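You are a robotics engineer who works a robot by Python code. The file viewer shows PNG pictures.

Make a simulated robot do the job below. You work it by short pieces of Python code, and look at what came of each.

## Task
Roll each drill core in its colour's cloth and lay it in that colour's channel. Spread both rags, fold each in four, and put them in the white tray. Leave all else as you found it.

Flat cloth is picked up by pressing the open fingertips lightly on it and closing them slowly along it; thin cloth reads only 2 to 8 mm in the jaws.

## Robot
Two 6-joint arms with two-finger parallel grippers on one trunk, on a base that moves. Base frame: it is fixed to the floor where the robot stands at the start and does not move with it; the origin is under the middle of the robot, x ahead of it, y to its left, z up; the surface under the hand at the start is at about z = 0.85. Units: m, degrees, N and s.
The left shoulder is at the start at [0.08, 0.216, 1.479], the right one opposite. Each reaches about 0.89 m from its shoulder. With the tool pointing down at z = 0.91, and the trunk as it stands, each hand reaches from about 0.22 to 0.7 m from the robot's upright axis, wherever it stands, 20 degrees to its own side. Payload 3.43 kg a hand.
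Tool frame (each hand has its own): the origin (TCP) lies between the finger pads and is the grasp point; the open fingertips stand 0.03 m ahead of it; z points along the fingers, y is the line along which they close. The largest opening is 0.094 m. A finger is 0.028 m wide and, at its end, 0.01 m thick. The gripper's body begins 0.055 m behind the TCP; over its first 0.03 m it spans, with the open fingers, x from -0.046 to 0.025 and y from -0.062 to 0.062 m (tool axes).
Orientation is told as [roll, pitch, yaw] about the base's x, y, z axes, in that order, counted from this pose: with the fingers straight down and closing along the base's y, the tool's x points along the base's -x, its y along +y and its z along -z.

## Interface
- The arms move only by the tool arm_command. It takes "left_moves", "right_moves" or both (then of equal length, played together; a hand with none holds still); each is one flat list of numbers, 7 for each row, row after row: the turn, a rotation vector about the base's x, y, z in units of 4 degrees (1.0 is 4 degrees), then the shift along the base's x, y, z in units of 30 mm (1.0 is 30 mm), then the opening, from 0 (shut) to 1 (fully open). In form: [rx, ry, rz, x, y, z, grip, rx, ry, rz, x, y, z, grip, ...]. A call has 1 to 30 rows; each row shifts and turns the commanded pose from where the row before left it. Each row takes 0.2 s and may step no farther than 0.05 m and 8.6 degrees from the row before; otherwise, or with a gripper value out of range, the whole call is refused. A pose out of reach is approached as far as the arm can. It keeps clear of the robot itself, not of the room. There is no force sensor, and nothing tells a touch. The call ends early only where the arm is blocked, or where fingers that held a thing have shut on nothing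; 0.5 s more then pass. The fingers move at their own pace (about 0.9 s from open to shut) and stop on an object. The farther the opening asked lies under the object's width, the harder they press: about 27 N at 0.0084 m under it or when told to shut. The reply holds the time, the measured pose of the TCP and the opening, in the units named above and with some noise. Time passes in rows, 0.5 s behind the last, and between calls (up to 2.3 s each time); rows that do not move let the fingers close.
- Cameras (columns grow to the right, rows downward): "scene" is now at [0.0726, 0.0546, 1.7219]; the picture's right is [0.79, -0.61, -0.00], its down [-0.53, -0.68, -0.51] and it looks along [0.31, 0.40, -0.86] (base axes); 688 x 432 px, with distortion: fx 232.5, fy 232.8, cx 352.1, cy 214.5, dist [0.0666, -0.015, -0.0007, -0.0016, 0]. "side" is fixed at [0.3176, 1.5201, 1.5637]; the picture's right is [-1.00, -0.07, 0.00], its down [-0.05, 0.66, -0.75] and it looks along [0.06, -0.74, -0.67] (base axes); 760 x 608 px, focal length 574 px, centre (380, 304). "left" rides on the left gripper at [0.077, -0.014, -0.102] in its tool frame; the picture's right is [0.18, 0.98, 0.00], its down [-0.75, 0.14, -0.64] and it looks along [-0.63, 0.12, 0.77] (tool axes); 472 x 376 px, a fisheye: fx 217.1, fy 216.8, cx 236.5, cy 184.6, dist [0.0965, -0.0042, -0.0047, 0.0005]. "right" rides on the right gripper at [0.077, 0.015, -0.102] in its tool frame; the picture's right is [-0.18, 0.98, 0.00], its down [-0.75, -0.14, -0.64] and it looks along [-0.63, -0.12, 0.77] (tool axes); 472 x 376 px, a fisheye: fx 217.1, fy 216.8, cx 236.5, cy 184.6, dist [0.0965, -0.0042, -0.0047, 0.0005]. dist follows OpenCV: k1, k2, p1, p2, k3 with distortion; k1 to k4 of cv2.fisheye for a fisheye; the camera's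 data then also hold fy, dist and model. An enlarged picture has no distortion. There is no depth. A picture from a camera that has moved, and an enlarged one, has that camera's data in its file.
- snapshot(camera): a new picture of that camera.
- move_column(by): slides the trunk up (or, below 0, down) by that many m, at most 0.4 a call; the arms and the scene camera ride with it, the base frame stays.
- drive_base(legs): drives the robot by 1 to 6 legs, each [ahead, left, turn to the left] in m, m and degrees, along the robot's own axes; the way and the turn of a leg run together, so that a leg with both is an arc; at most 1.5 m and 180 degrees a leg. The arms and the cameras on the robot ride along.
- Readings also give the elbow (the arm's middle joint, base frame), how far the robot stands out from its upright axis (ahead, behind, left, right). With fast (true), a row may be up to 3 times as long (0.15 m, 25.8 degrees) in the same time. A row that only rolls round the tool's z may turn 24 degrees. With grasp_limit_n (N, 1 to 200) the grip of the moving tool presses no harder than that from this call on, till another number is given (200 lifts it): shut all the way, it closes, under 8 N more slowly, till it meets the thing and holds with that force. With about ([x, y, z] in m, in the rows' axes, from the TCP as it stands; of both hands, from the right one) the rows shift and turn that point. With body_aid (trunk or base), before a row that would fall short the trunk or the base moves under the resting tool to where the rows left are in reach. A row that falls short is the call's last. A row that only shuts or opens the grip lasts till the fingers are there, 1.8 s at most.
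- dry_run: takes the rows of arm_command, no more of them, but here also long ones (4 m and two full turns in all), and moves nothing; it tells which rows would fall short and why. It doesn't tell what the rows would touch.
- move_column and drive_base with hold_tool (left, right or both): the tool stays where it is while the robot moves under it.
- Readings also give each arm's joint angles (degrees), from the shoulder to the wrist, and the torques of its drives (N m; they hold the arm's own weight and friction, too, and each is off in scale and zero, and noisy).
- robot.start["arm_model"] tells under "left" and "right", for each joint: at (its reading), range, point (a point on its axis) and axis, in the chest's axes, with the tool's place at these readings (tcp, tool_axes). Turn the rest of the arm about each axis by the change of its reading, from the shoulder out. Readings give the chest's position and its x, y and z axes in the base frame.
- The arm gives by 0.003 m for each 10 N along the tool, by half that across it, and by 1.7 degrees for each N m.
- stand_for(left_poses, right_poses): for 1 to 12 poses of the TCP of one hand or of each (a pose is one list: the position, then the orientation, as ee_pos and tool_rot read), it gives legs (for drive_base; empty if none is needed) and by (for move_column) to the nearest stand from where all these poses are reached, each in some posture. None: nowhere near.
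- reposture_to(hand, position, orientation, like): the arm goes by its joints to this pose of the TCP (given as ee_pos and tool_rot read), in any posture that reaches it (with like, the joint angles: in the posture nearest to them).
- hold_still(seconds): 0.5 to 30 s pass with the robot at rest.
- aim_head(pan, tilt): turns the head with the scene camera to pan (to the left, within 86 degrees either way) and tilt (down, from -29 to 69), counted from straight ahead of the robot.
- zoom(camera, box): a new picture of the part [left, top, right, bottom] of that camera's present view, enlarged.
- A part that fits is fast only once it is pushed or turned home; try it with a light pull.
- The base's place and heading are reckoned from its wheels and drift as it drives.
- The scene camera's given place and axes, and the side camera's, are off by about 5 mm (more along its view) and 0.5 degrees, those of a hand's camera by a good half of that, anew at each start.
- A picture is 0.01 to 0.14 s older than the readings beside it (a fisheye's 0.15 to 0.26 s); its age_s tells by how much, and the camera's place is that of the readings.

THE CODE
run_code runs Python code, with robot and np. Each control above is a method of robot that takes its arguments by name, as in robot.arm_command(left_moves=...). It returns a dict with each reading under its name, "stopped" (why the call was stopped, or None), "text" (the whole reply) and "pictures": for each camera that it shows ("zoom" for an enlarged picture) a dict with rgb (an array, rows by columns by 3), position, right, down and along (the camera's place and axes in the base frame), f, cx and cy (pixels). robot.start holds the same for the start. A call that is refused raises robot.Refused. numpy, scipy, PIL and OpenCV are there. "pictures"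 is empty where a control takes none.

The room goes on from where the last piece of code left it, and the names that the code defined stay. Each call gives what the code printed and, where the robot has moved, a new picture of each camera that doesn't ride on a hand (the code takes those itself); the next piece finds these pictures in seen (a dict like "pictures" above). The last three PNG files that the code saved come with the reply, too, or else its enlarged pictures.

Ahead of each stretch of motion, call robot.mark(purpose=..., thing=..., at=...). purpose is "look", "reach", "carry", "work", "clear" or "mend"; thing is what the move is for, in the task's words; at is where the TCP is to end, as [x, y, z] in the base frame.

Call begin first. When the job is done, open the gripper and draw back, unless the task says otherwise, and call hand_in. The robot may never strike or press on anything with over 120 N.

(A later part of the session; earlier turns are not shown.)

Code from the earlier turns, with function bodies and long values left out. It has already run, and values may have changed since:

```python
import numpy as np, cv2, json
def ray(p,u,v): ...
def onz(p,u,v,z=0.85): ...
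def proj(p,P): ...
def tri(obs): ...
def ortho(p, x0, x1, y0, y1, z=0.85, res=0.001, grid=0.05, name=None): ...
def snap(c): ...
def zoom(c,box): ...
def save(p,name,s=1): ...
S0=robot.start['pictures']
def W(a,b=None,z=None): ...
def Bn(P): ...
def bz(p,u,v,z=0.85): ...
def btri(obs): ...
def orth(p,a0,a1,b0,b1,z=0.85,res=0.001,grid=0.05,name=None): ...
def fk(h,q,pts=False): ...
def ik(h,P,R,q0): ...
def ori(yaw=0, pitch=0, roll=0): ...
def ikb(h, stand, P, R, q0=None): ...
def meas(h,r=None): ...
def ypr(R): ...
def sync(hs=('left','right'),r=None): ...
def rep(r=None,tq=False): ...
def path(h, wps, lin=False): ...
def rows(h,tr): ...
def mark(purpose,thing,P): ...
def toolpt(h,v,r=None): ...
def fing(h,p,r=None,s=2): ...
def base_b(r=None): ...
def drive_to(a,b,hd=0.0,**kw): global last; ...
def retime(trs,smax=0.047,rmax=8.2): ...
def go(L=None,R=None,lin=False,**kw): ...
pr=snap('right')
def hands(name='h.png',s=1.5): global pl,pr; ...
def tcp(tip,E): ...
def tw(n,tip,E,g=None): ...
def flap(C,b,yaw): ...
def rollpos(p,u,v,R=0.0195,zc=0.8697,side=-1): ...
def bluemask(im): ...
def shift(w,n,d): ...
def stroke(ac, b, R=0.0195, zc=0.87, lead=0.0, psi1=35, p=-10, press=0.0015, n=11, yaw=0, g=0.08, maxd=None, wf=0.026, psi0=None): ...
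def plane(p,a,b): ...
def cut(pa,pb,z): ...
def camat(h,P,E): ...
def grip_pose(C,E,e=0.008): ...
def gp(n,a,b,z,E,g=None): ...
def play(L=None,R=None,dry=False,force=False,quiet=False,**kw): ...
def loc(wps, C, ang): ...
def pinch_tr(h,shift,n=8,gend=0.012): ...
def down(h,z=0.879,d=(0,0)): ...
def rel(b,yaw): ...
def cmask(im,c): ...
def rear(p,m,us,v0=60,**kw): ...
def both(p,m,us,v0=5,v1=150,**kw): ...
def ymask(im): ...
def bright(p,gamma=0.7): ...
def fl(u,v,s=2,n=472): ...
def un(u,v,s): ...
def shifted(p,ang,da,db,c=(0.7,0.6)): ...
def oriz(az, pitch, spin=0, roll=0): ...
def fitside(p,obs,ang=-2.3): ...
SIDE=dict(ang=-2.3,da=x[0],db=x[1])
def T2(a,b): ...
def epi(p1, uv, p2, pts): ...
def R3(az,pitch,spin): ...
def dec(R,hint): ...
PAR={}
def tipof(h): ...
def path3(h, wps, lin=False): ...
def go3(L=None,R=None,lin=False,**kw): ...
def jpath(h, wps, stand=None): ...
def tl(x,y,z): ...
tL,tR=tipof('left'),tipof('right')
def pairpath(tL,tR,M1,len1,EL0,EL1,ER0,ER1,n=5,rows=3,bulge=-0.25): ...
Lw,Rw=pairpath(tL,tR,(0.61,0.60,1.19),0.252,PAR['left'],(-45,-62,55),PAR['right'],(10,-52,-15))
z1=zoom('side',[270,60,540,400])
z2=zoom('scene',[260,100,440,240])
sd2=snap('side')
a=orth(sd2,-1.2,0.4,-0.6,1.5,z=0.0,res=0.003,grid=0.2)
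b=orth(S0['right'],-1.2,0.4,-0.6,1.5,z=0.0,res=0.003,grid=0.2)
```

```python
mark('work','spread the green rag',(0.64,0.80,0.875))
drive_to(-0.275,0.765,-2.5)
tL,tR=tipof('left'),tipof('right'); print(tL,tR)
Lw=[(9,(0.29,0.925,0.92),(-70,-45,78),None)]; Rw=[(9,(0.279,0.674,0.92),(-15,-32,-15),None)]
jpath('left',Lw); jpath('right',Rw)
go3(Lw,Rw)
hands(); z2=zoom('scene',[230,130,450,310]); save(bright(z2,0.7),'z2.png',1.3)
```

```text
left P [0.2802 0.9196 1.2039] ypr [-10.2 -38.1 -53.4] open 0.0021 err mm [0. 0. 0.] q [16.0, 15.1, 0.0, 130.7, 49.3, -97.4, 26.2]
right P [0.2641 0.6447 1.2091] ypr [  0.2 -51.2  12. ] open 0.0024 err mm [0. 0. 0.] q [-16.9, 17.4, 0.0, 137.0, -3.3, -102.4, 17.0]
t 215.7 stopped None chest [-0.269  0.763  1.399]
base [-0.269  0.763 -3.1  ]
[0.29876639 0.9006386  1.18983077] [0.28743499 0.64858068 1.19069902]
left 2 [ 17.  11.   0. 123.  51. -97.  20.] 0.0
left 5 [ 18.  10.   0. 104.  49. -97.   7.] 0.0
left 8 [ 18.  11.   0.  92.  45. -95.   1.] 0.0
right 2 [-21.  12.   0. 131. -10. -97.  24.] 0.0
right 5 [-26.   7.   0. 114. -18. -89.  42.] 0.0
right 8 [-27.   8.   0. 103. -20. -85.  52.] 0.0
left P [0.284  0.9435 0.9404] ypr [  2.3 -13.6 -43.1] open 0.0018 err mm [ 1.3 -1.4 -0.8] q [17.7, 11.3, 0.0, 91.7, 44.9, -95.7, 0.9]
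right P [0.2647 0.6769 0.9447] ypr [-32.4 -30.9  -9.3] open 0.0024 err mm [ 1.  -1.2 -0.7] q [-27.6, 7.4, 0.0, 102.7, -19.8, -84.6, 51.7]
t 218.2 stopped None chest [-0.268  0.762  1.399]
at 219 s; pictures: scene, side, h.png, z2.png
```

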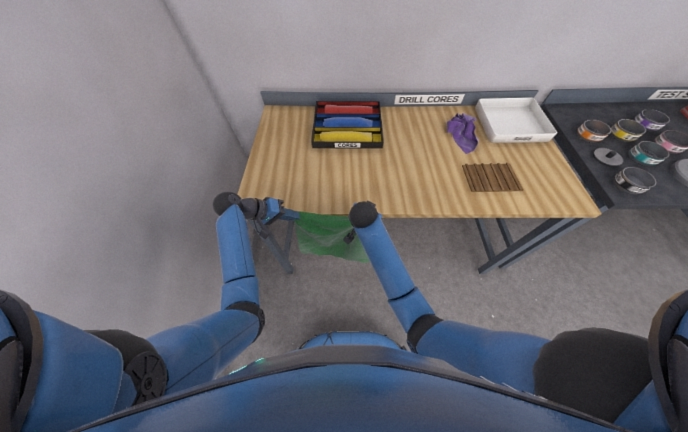

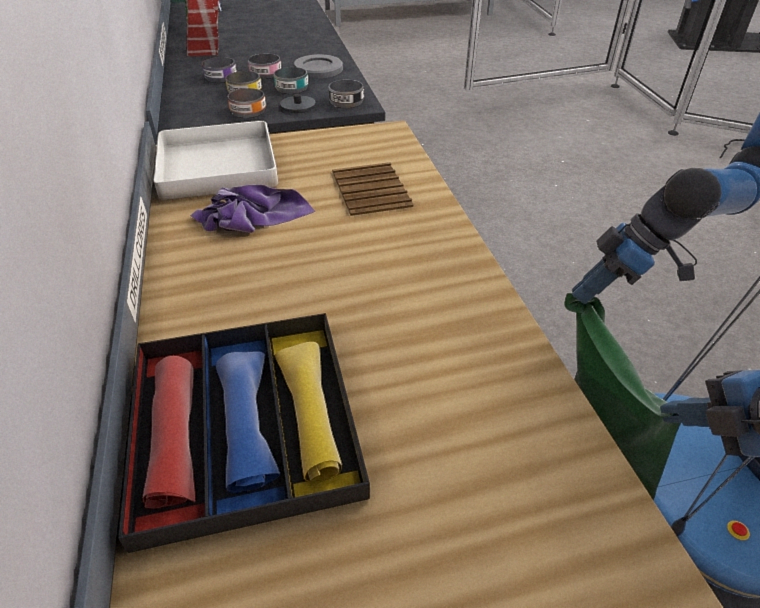

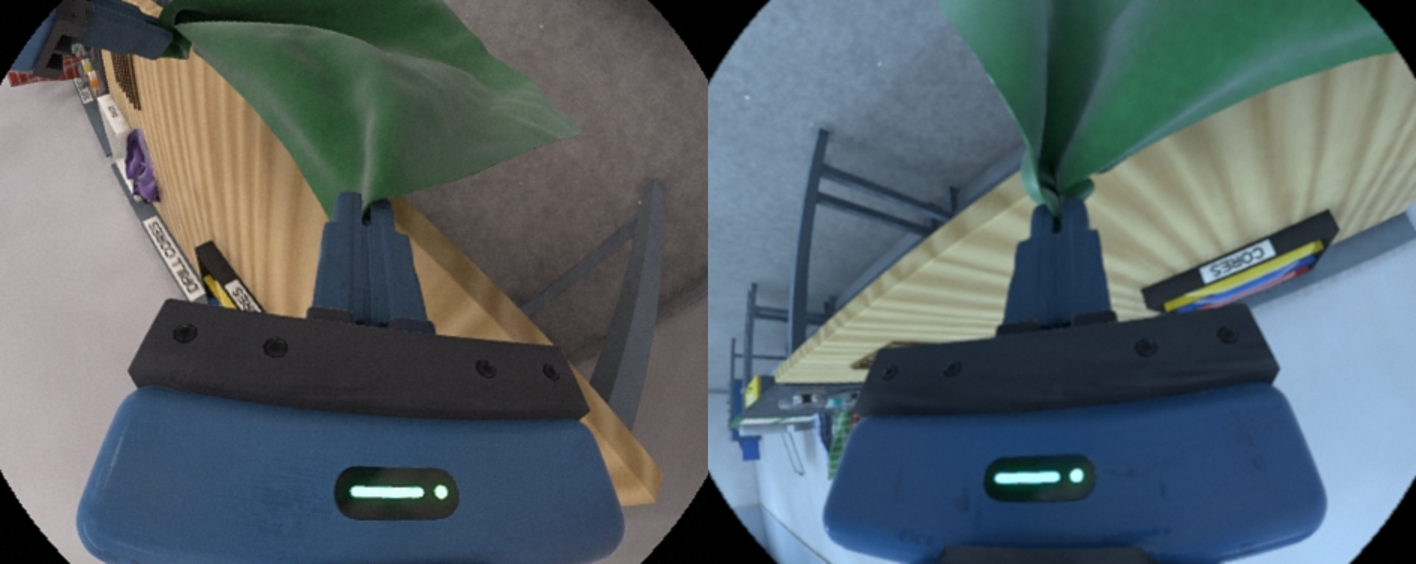

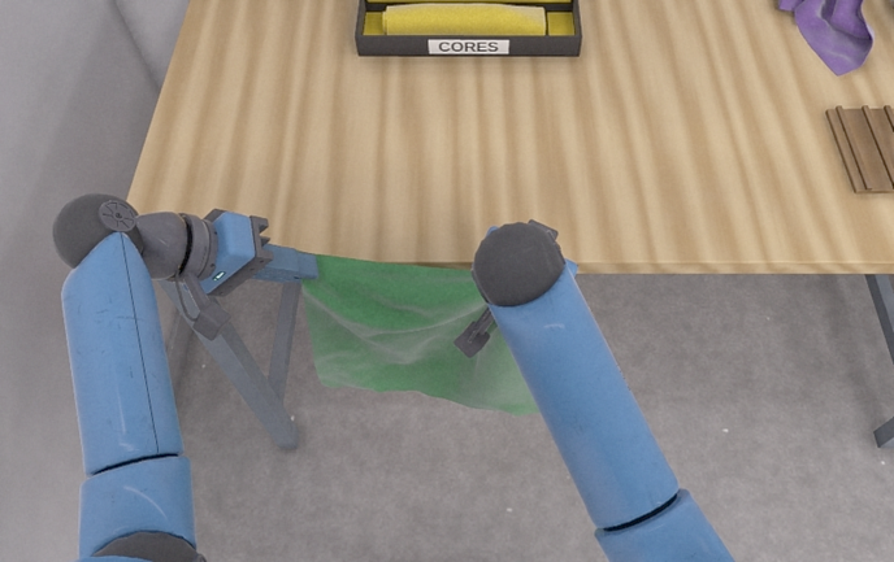

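```python
drive_to(0.0,0.75,-2.7)
hands(); z2=zoom('scene',[250,180,450,330]); save(bright(z2,0.7),'z2.png',1.3); z1=zoom('side',[340,270,660,530]); save(bright(z1,0.8),'z.png')
print(tipof('left'),tipof('right'))
```

```text
left P [0.5419 0.932  0.9412] ypr [  2.2 -13.7 -43.1] open 0.0018 err mm [0. 0. 0.] q [17.7, 11.3, 0.0, 91.8, 44.9, -95.7, 0.9]
right P [0.5224 0.6651 0.9455] ypr [-32.4 -30.9  -9.2] open 0.0024 err mm [0. 0. 0.] q [-27.6, 7.4, 0.0, 102.8, -19.8, -84.6, 51.6]
t 222.6 stopped None chest [-0.01   0.75   1.399]
base [-0.0101  0.7503 -3.5   ]
[0.54900682 0.91205239 0.91992341] [0.53778384 0.66102004 0.92008919]
at 224 s; pictures: scene, side, h.png, z2.png, z.png
```

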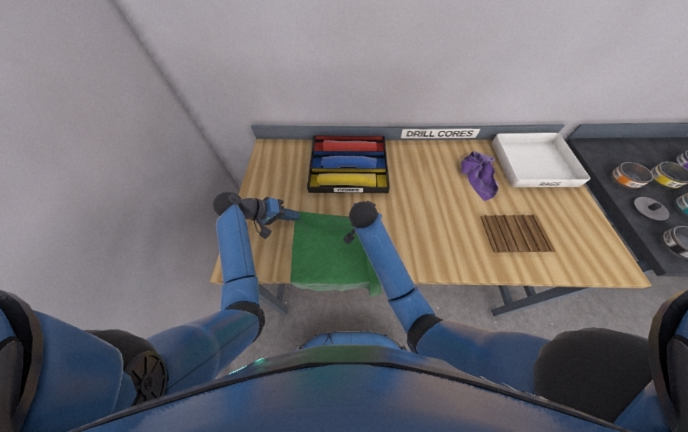

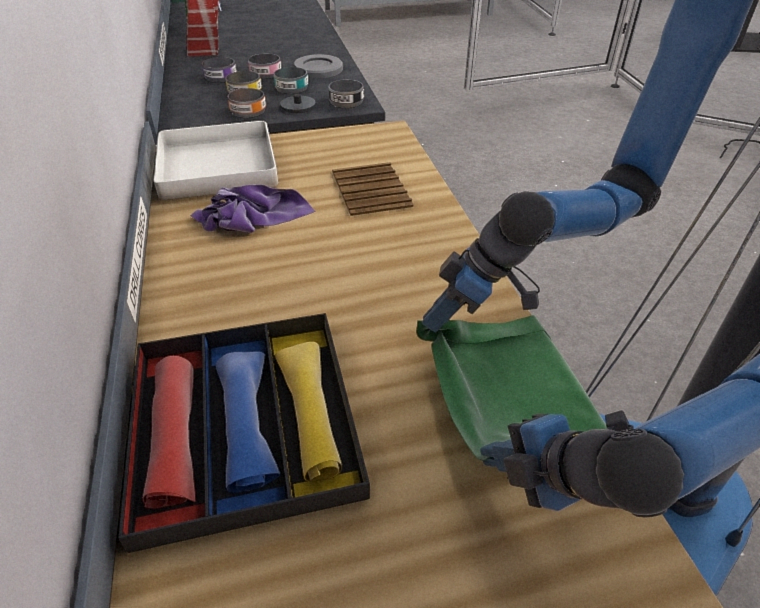

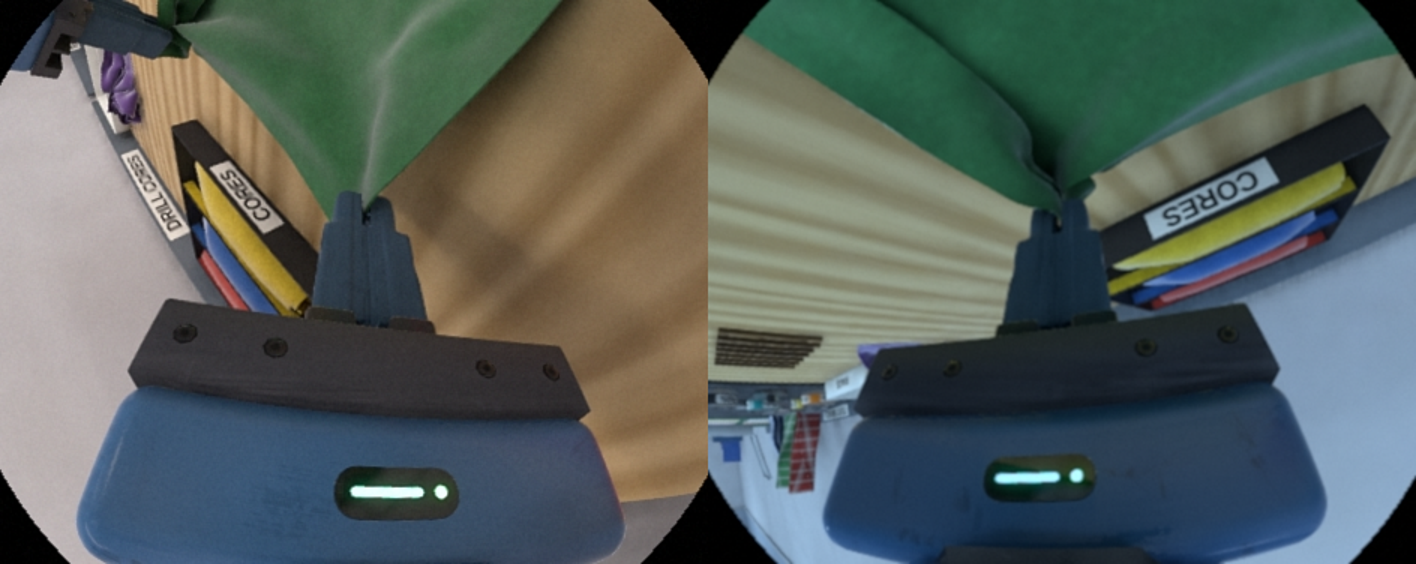

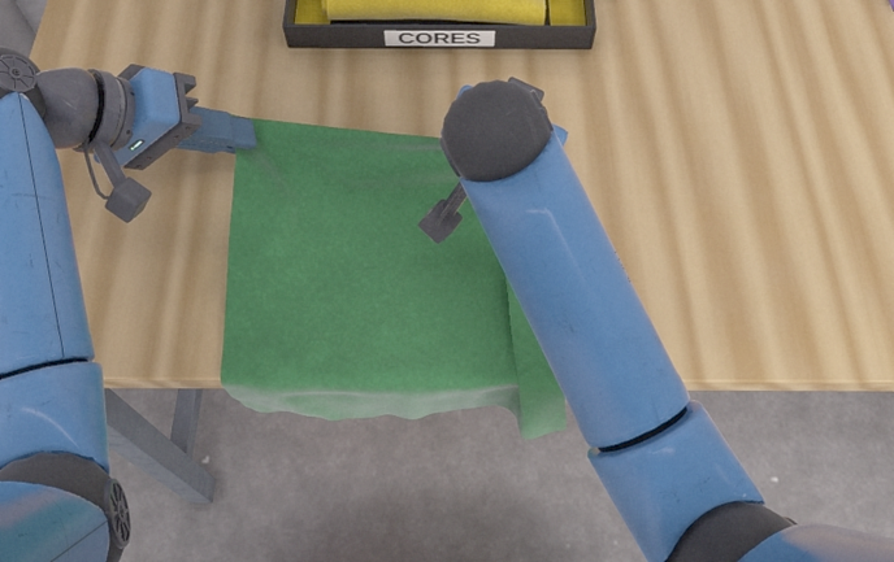

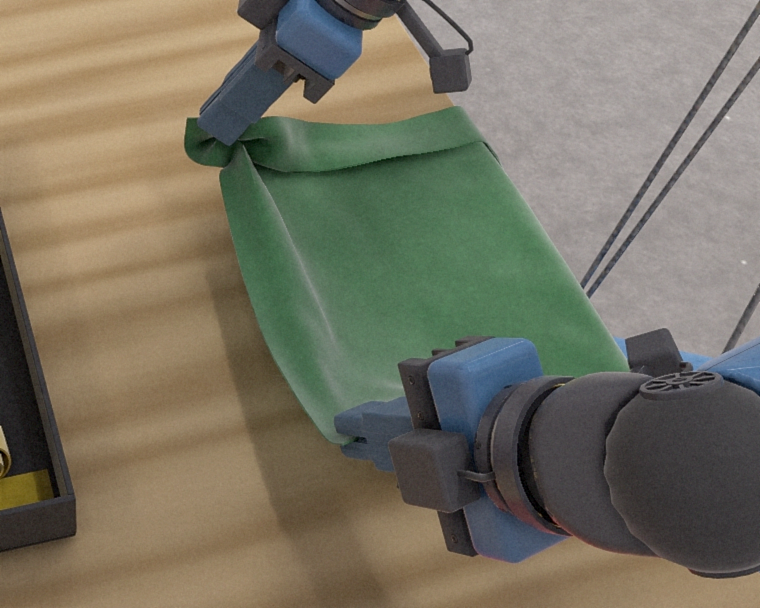

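```python
Lw=[(4,(0.625,0.912,0.885),(-75,-42,82),None),(3,(0.655,0.912,0.860),None,None)]
Rw=[(4,(0.612,0.657,0.888),(-8,-28,-22),None),(3,(0.641,0.655,0.866),None,None)]
mark('work','spread the green rag',(0.63,0.66,0.89))
go3(Lw,Rw)
hands(); z2=zoom('scene',[260,170,430,300]); save(bright(z2,0.7),'z2.png',1.3); z1=zoom('side',[330,280,560,400]); save(bright(z1,0.7),'z.png',1.4)
```

```text
left P [0.6506 0.9309 0.8821] ypr [  3.2 -10.1 -41.2] open 0.0018 err mm [ 0.8 -0.5 -0.2] q [14.1, 34.1, 0.0, 47.1, 42.8, -80.7, -10.9]
right P [0.628  0.657  0.8928] ypr [-31.2 -27.8  -4.3] open 0.0024 err mm [1.  0.1 0.3] q [-19.6, 22.7, 0.0, 73.1, -11.9, -70.2, 48.1]
t 226.1 stopped None chest [-0.009  0.75   1.399]
at 226 s; pictures: scene, side, h.png, z2.png, z.png
```

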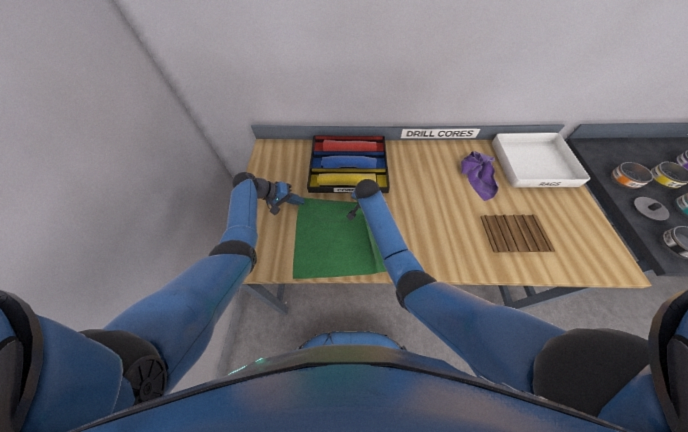

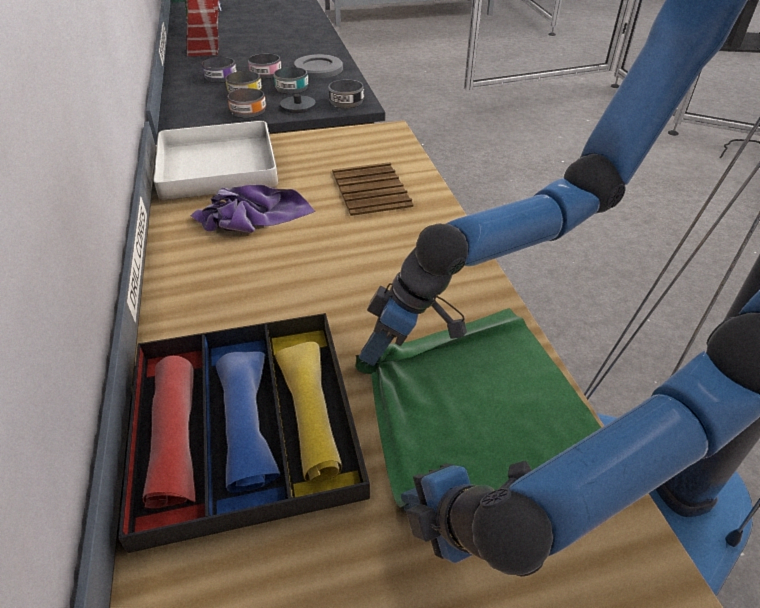

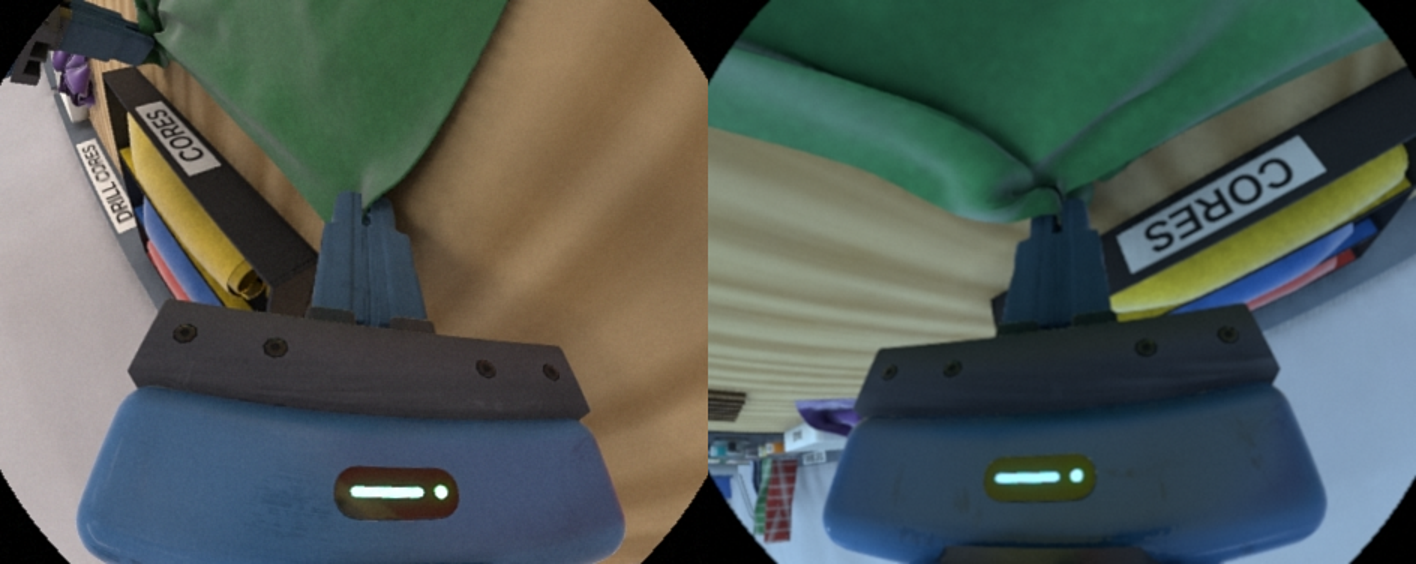

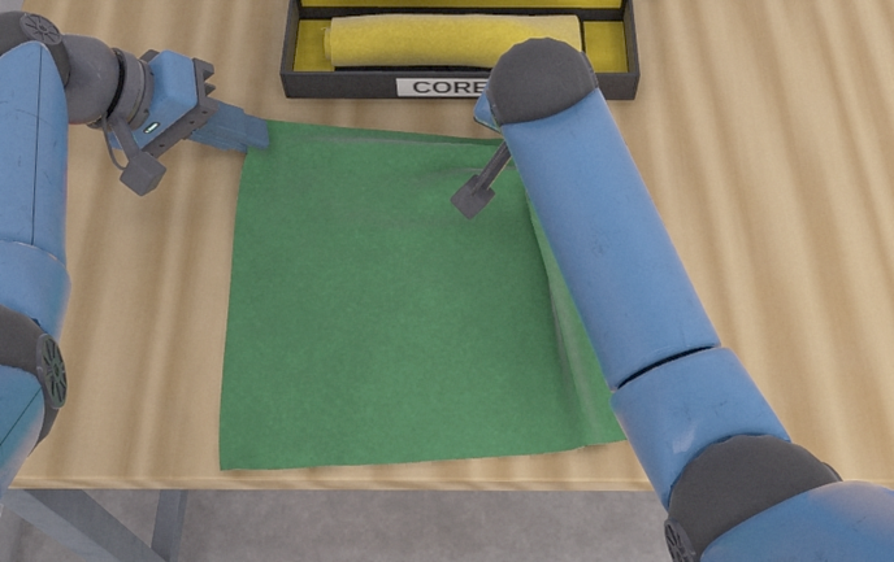

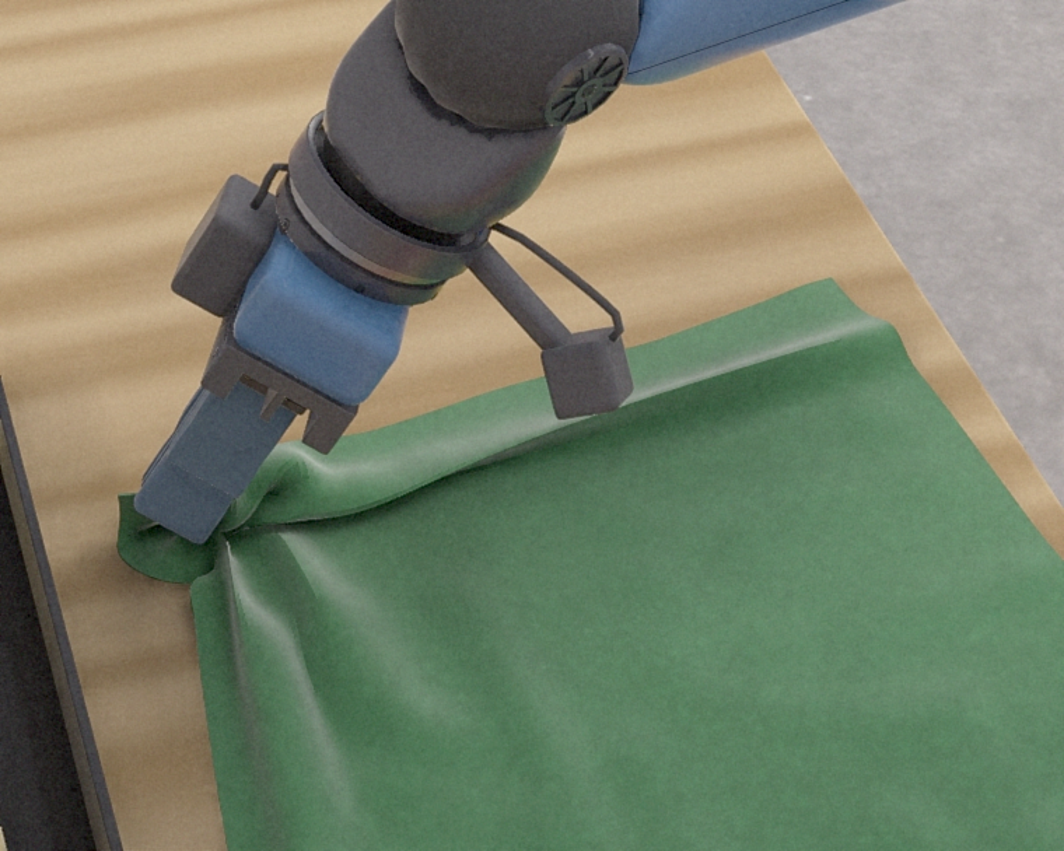

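```python
mark('clear','green rag',(0.60,0.55,0.98))
go3([(2,(0.657,0.918,0.862),None,0.018),(2,(0.657,0.945,0.875),None,0.025),(5,(0.60,1.02,0.95),(-70,-20,60),0.044)],
    [(2,None,None,0.03),(2,(0.638,0.652,0.90),None,0.035),(5,(0.62,0.58,0.945),(10,-8,20),0.044)])
hands(); z2=zoom('scene',[260,170,430,300]); z1=zoom('side',[330,290,640,540]); save(bright(z1,0.7),'z.png',1.3)
def rag_view(p,b0,b1,a0=0.29,a1=0.73,res=0.0007): return bright(orth(p,a0,a1,b0,b1,z=0.852,res=res,grid=0.02),0.8)
save(np.hstack([rag_view(z2,0.56,1.0),rag_view(shifted(z1,**SIDE),0.56,1.0)]),'o.png')
```

```text
left P [0.5972 1.0292 0.9779] ypr [-11.1  -6.6 -18.8] open 0.0444 err mm [ 0.7 -0.5 -0.3] q [18.4, 27.2, 0.0, 83.5, 20.9, -107.9, -18.2]
right P [0.617  0.579  0.9742] ypr [29.8 -7.7  1.3] open 0.0444 err mm [ 1.1 -0.2 -0.5] q [-7.9, 31.3, 0.0, 77.8, 0.6, -101.3, -24.8]
t 229.4 stopped None chest [-0.009  0.75   1.399]
at 229 s; pictures: scene, side, h.png, z.png, o.png
```

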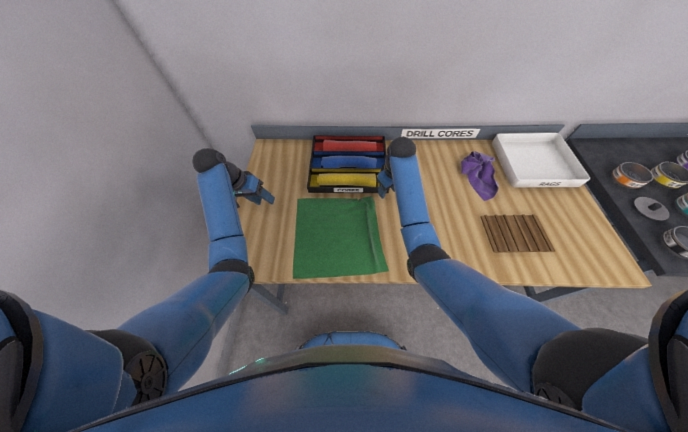

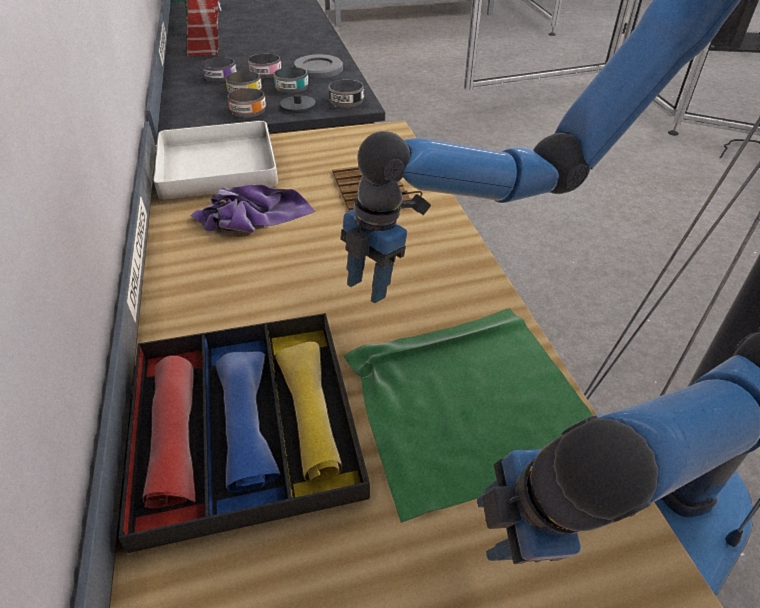

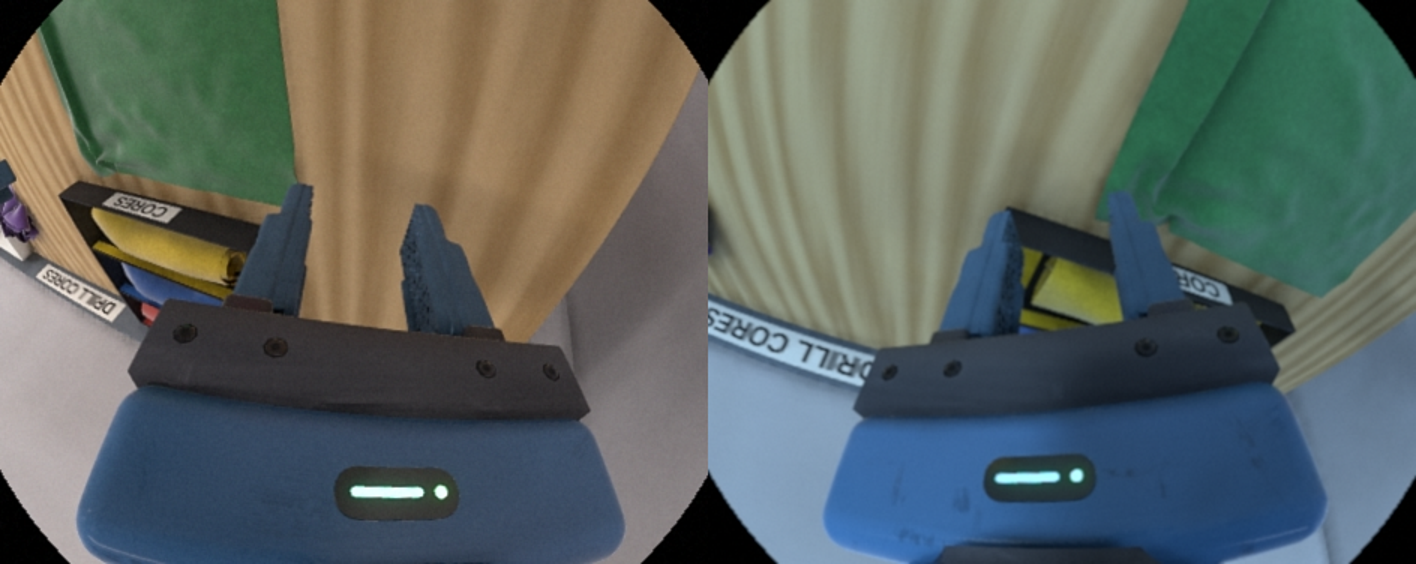

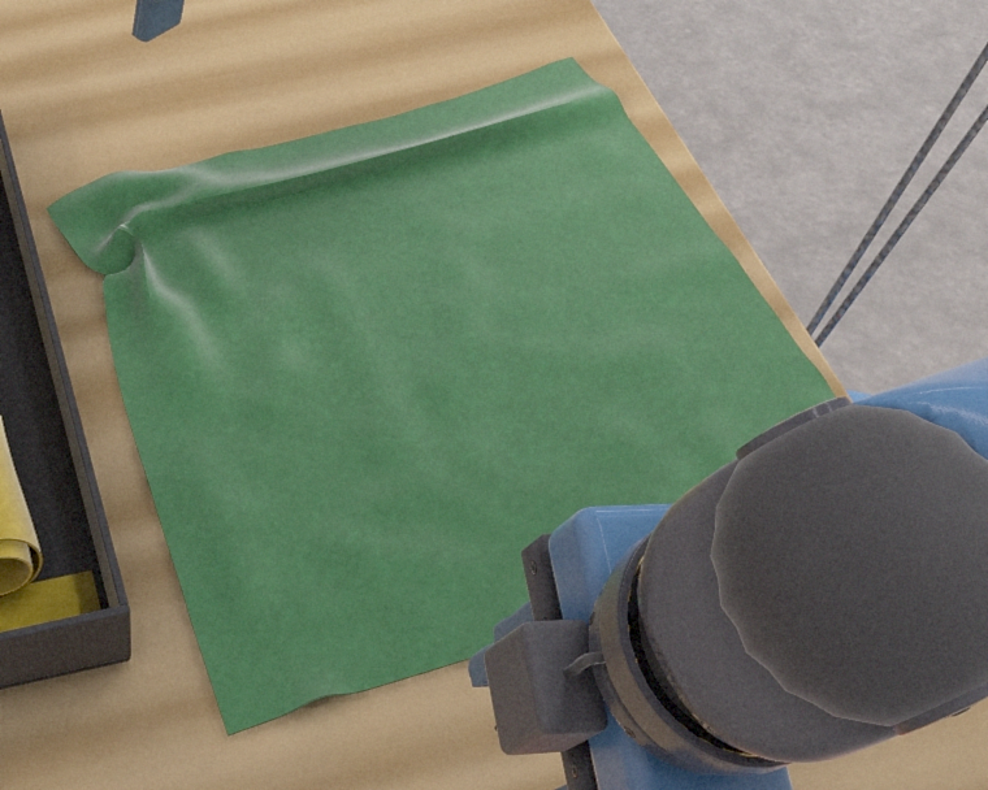

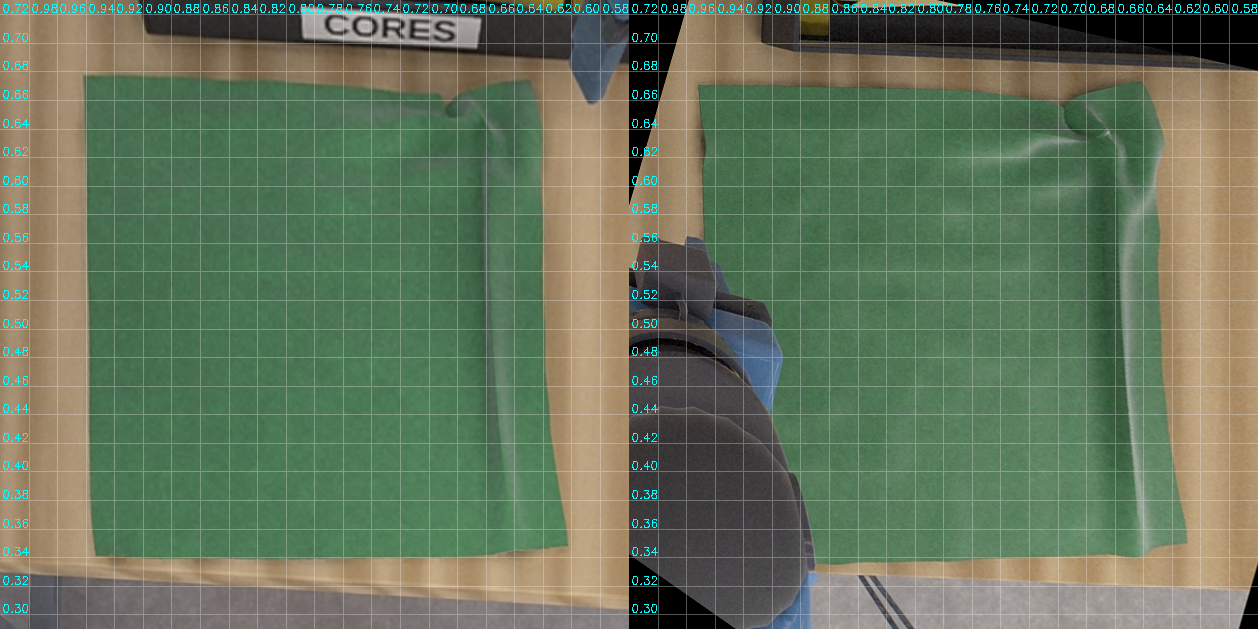

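```python
mark('work','spread the green rag',(0.610,0.608,0.88))
ER=(0,0,88)
go3(R=[(7,(0.610,0.632,0.885),ER,0.088),(3,(0.610,0.633,0.8497),ER,None),(4,(0.610,0.608,0.8497),None,None),(1,None,None,None),(3,(0.60,0.585,0.895),None,None),(4,(0.58,0.50,0.95),(0,-8,55),0.05)])
z2=zoom('scene',[260,170,430,300]); z1=zoom('side',[330,290,640,540]); save(bright(z1,0.7),'z.png',1.3)
save(np.hstack([rag_view(z2,0.56,1.0),rag_view(shifted(z1,**SIDE),0.56,1.0)]),'o.png')
```

```text
left P [0.5973 1.0292 0.9779] ypr [-11.   -6.6 -18.9] open 0.0444 err mm [ 0.9 -0.4 -0.3] q [18.4, 27.2, 0.0, 83.5, 20.9, -107.9, -18.2]
right P [0.5767 0.4998 0.9795] ypr [54.8 -8.   0. ] open 0.05 err mm [ 0.9 -0.2 -0.2] q [0.5, 24.8, 0.0, 89.6, 0.6, -106.4, -58.2]
t 235.0 stopped None chest [-0.009  0.75   1.399]
at 235 s; pictures: scene, side, z.png, o.png
```

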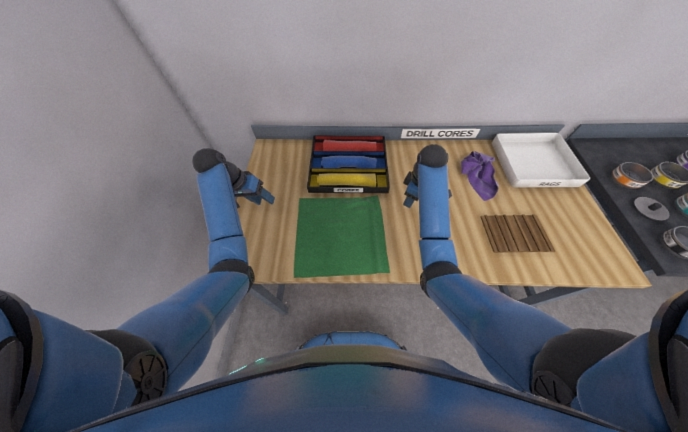

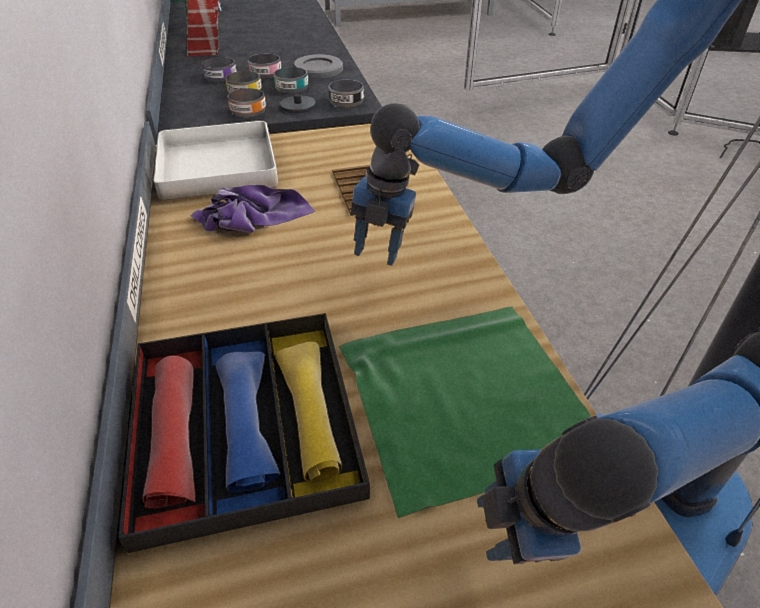

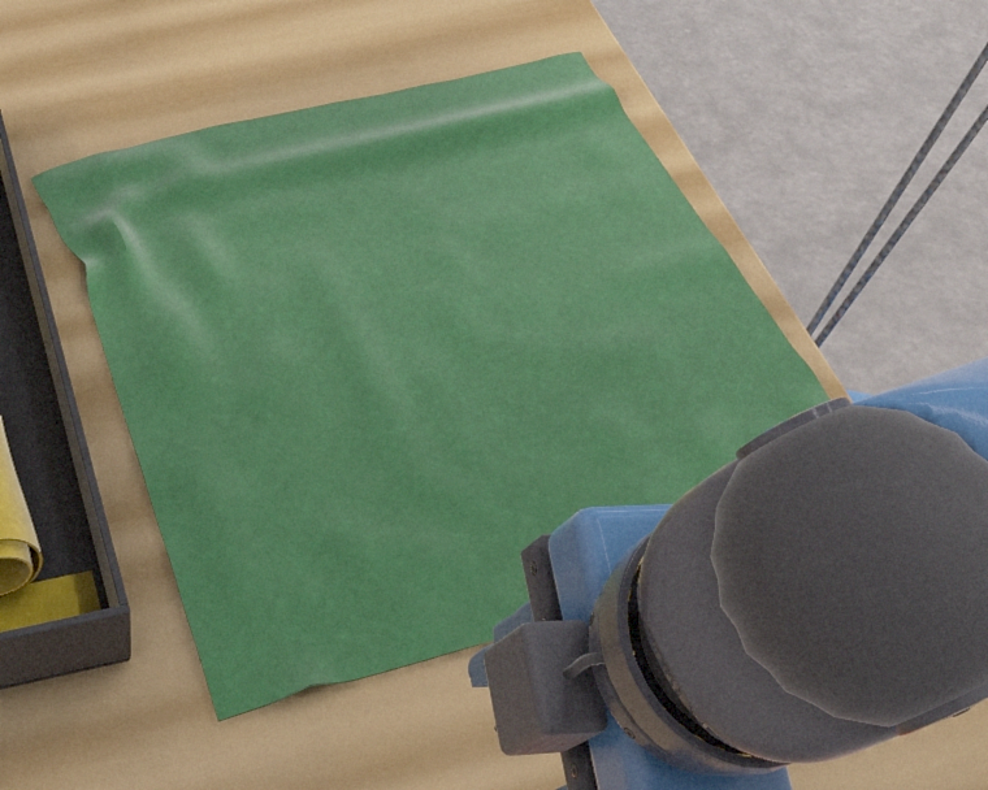

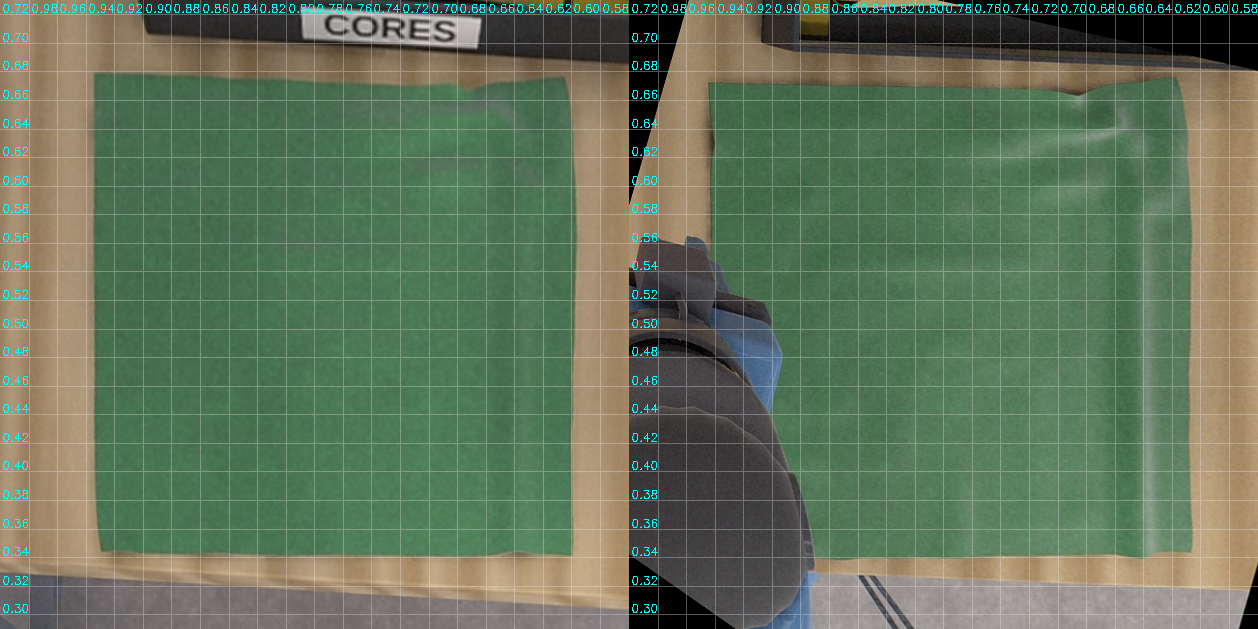

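```python
mark('reach','front corner of the purple rag',(0.645,0.18,0.88))
drive_to(0.08,0.35,-3)
hands(); zH=zoom('scene',[350,140,450,240]); save(bright(zH),'z2.png',1.5)
zS=zoom('side',[185,160,320,268]); save(bright(zS,0.6),'z.png',1.4)
```

```text
left P [0.6844 0.6381 0.9782] ypr [-11.   -6.5 -18.7] open 0.0444 err mm [0. 0. 0.] q [18.4, 27.2, 0.0, 83.5, 20.9, -107.9, -18.2]
right P [0.664  0.1088 0.9791] ypr [54.9 -7.9  0.1] open 0.05 err mm [0. 0. 0.] q [0.4, 24.8, 0.0, 89.5, 0.6, -106.4, -58.3]
t 238.0 stopped None chest [0.078 0.358 1.399]
base [ 0.0784  0.3585 -3.    ]
at 238 s; pictures: scene, side, h.png, z2.png, z.png
```

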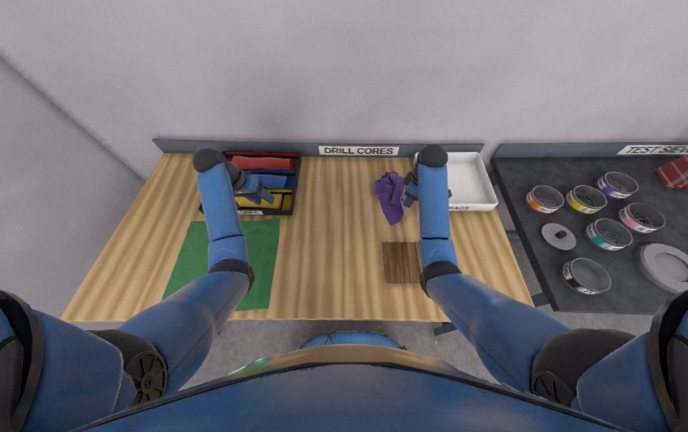

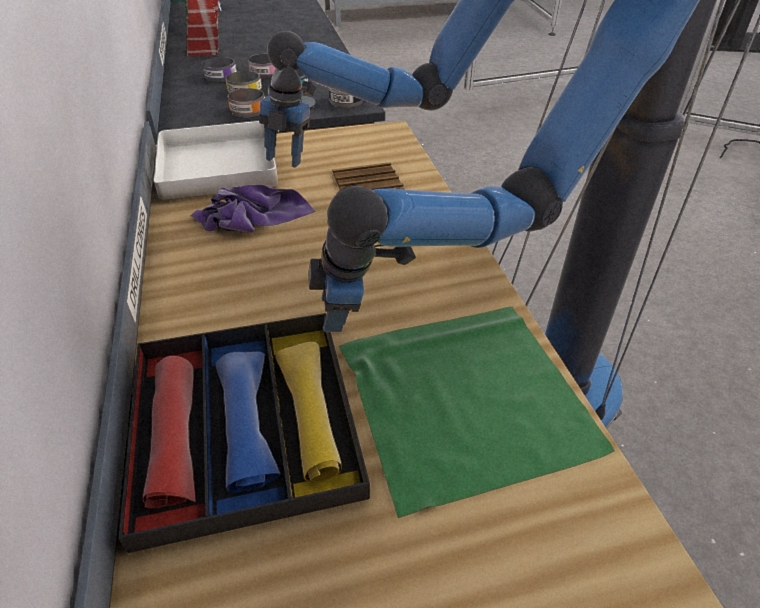

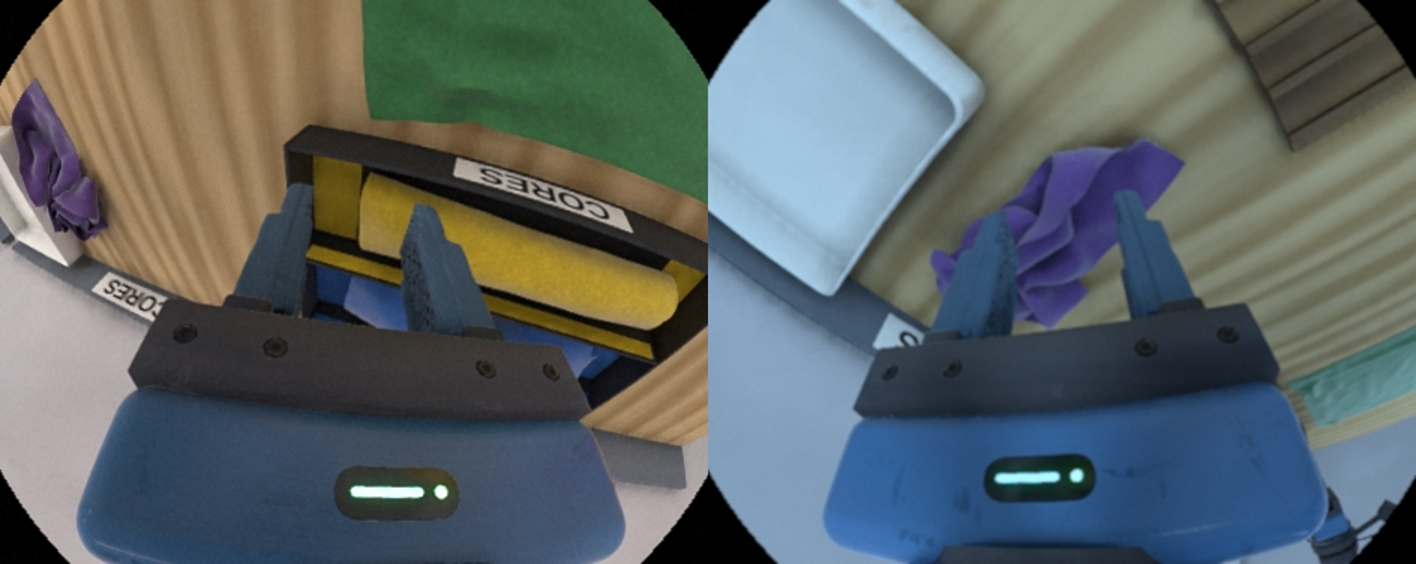

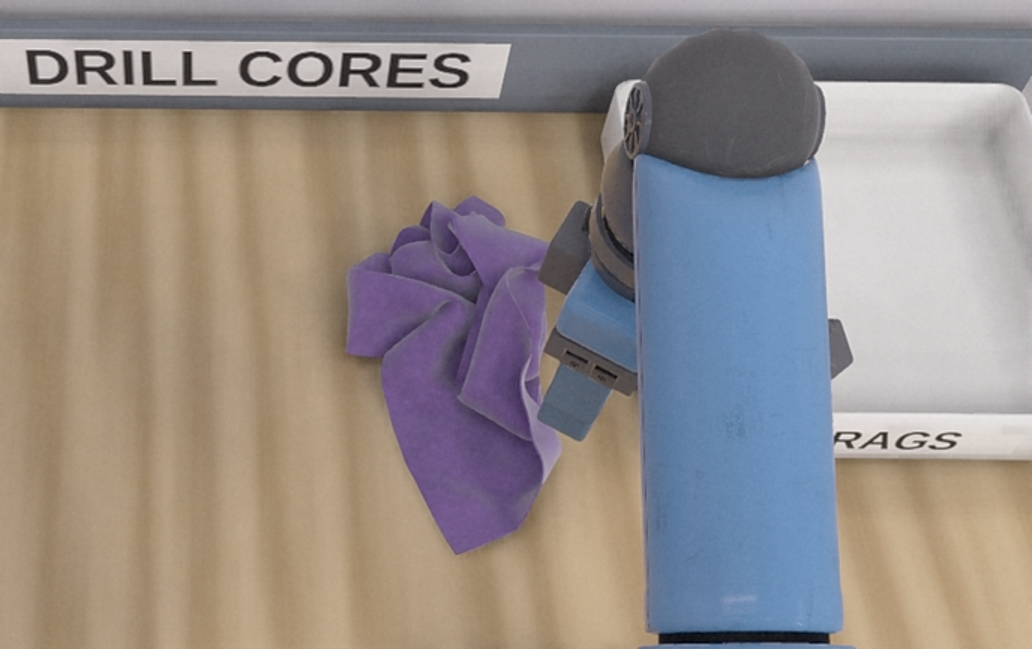

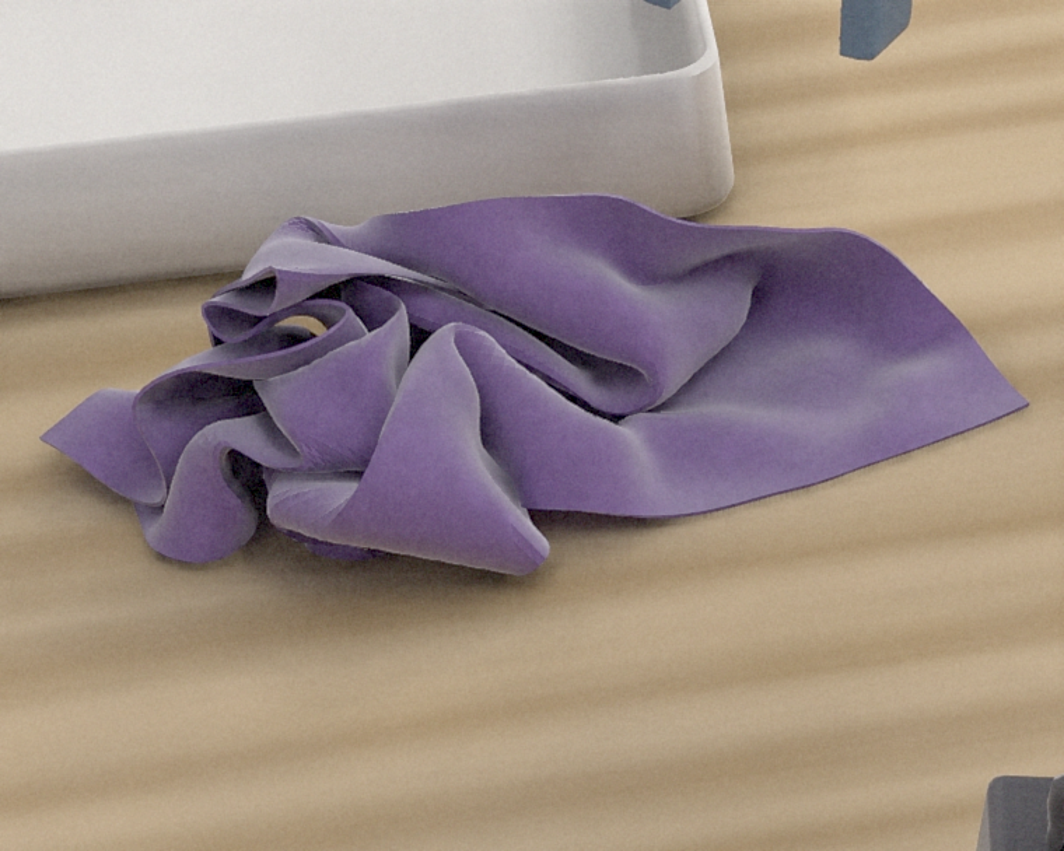

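```python
Pr=bz(pr,*un(479,161,1.5),0.8515); Ph=bz(zH,*un(458,555,1.5),0.8515); print(Pr,Ph)
x,r=fitside(zS,[(W(Pr),un(1030,405,1.4))],ang=-2.8); print(x); SIDE=dict(ang=-2.8,da=x[0],db=x[1]); sS=shifted(zS,**SIDE)
hem=[((1030,405),(458,555)),((945,318),(515,530)),((855,232),(545,478)),((690,222),(530,420)),((600,196),(525,375)),((345,225),(512,272)),((275,268),(455,213))]
pts=[]
for a,b in hem:
    X,e=btri([(sS,*un(*a,1.4)),(zH,*un(*b,1.5))]); pts.append(X); print(X,e)
print(np.linalg.norm(np.diff(pts,axis=0),axis=1).sum())
zr=zoom('right',[220,60,350,190])
save(bright(orth(zr,0.58,0.76,0.08,0.28,z=0.8515,res=0.0003,grid=0.02)),'o.png')
zq=zoom('side',[200,175,270,225]); save(bright(zq,0.55),'z.png',1.3)
```

```text
[0.6164 0.1708 0.8515] [0.615  0.1788 0.8515]
[-0.01601116 -0.0591837 ]
[0.6158 0.1781 0.8544] [0.0023 0.0023]
[0.6299 0.1417 0.8621] [0.0055 0.0055]
[0.6512 0.1243 0.8844] [0.0052 0.0052]
[0.6939 0.1254 0.8918] [0.0105 0.0105]
[0.7181 0.1268 0.9048] [0.0105 0.0105]
[0.7912 0.1247 0.9087] [0.0071 0.0071]
[0.8165 0.1624 0.9267] [0.0005 0.0005]
0.2681271020408517
at 238 s; pictures: o.png, z.png
```

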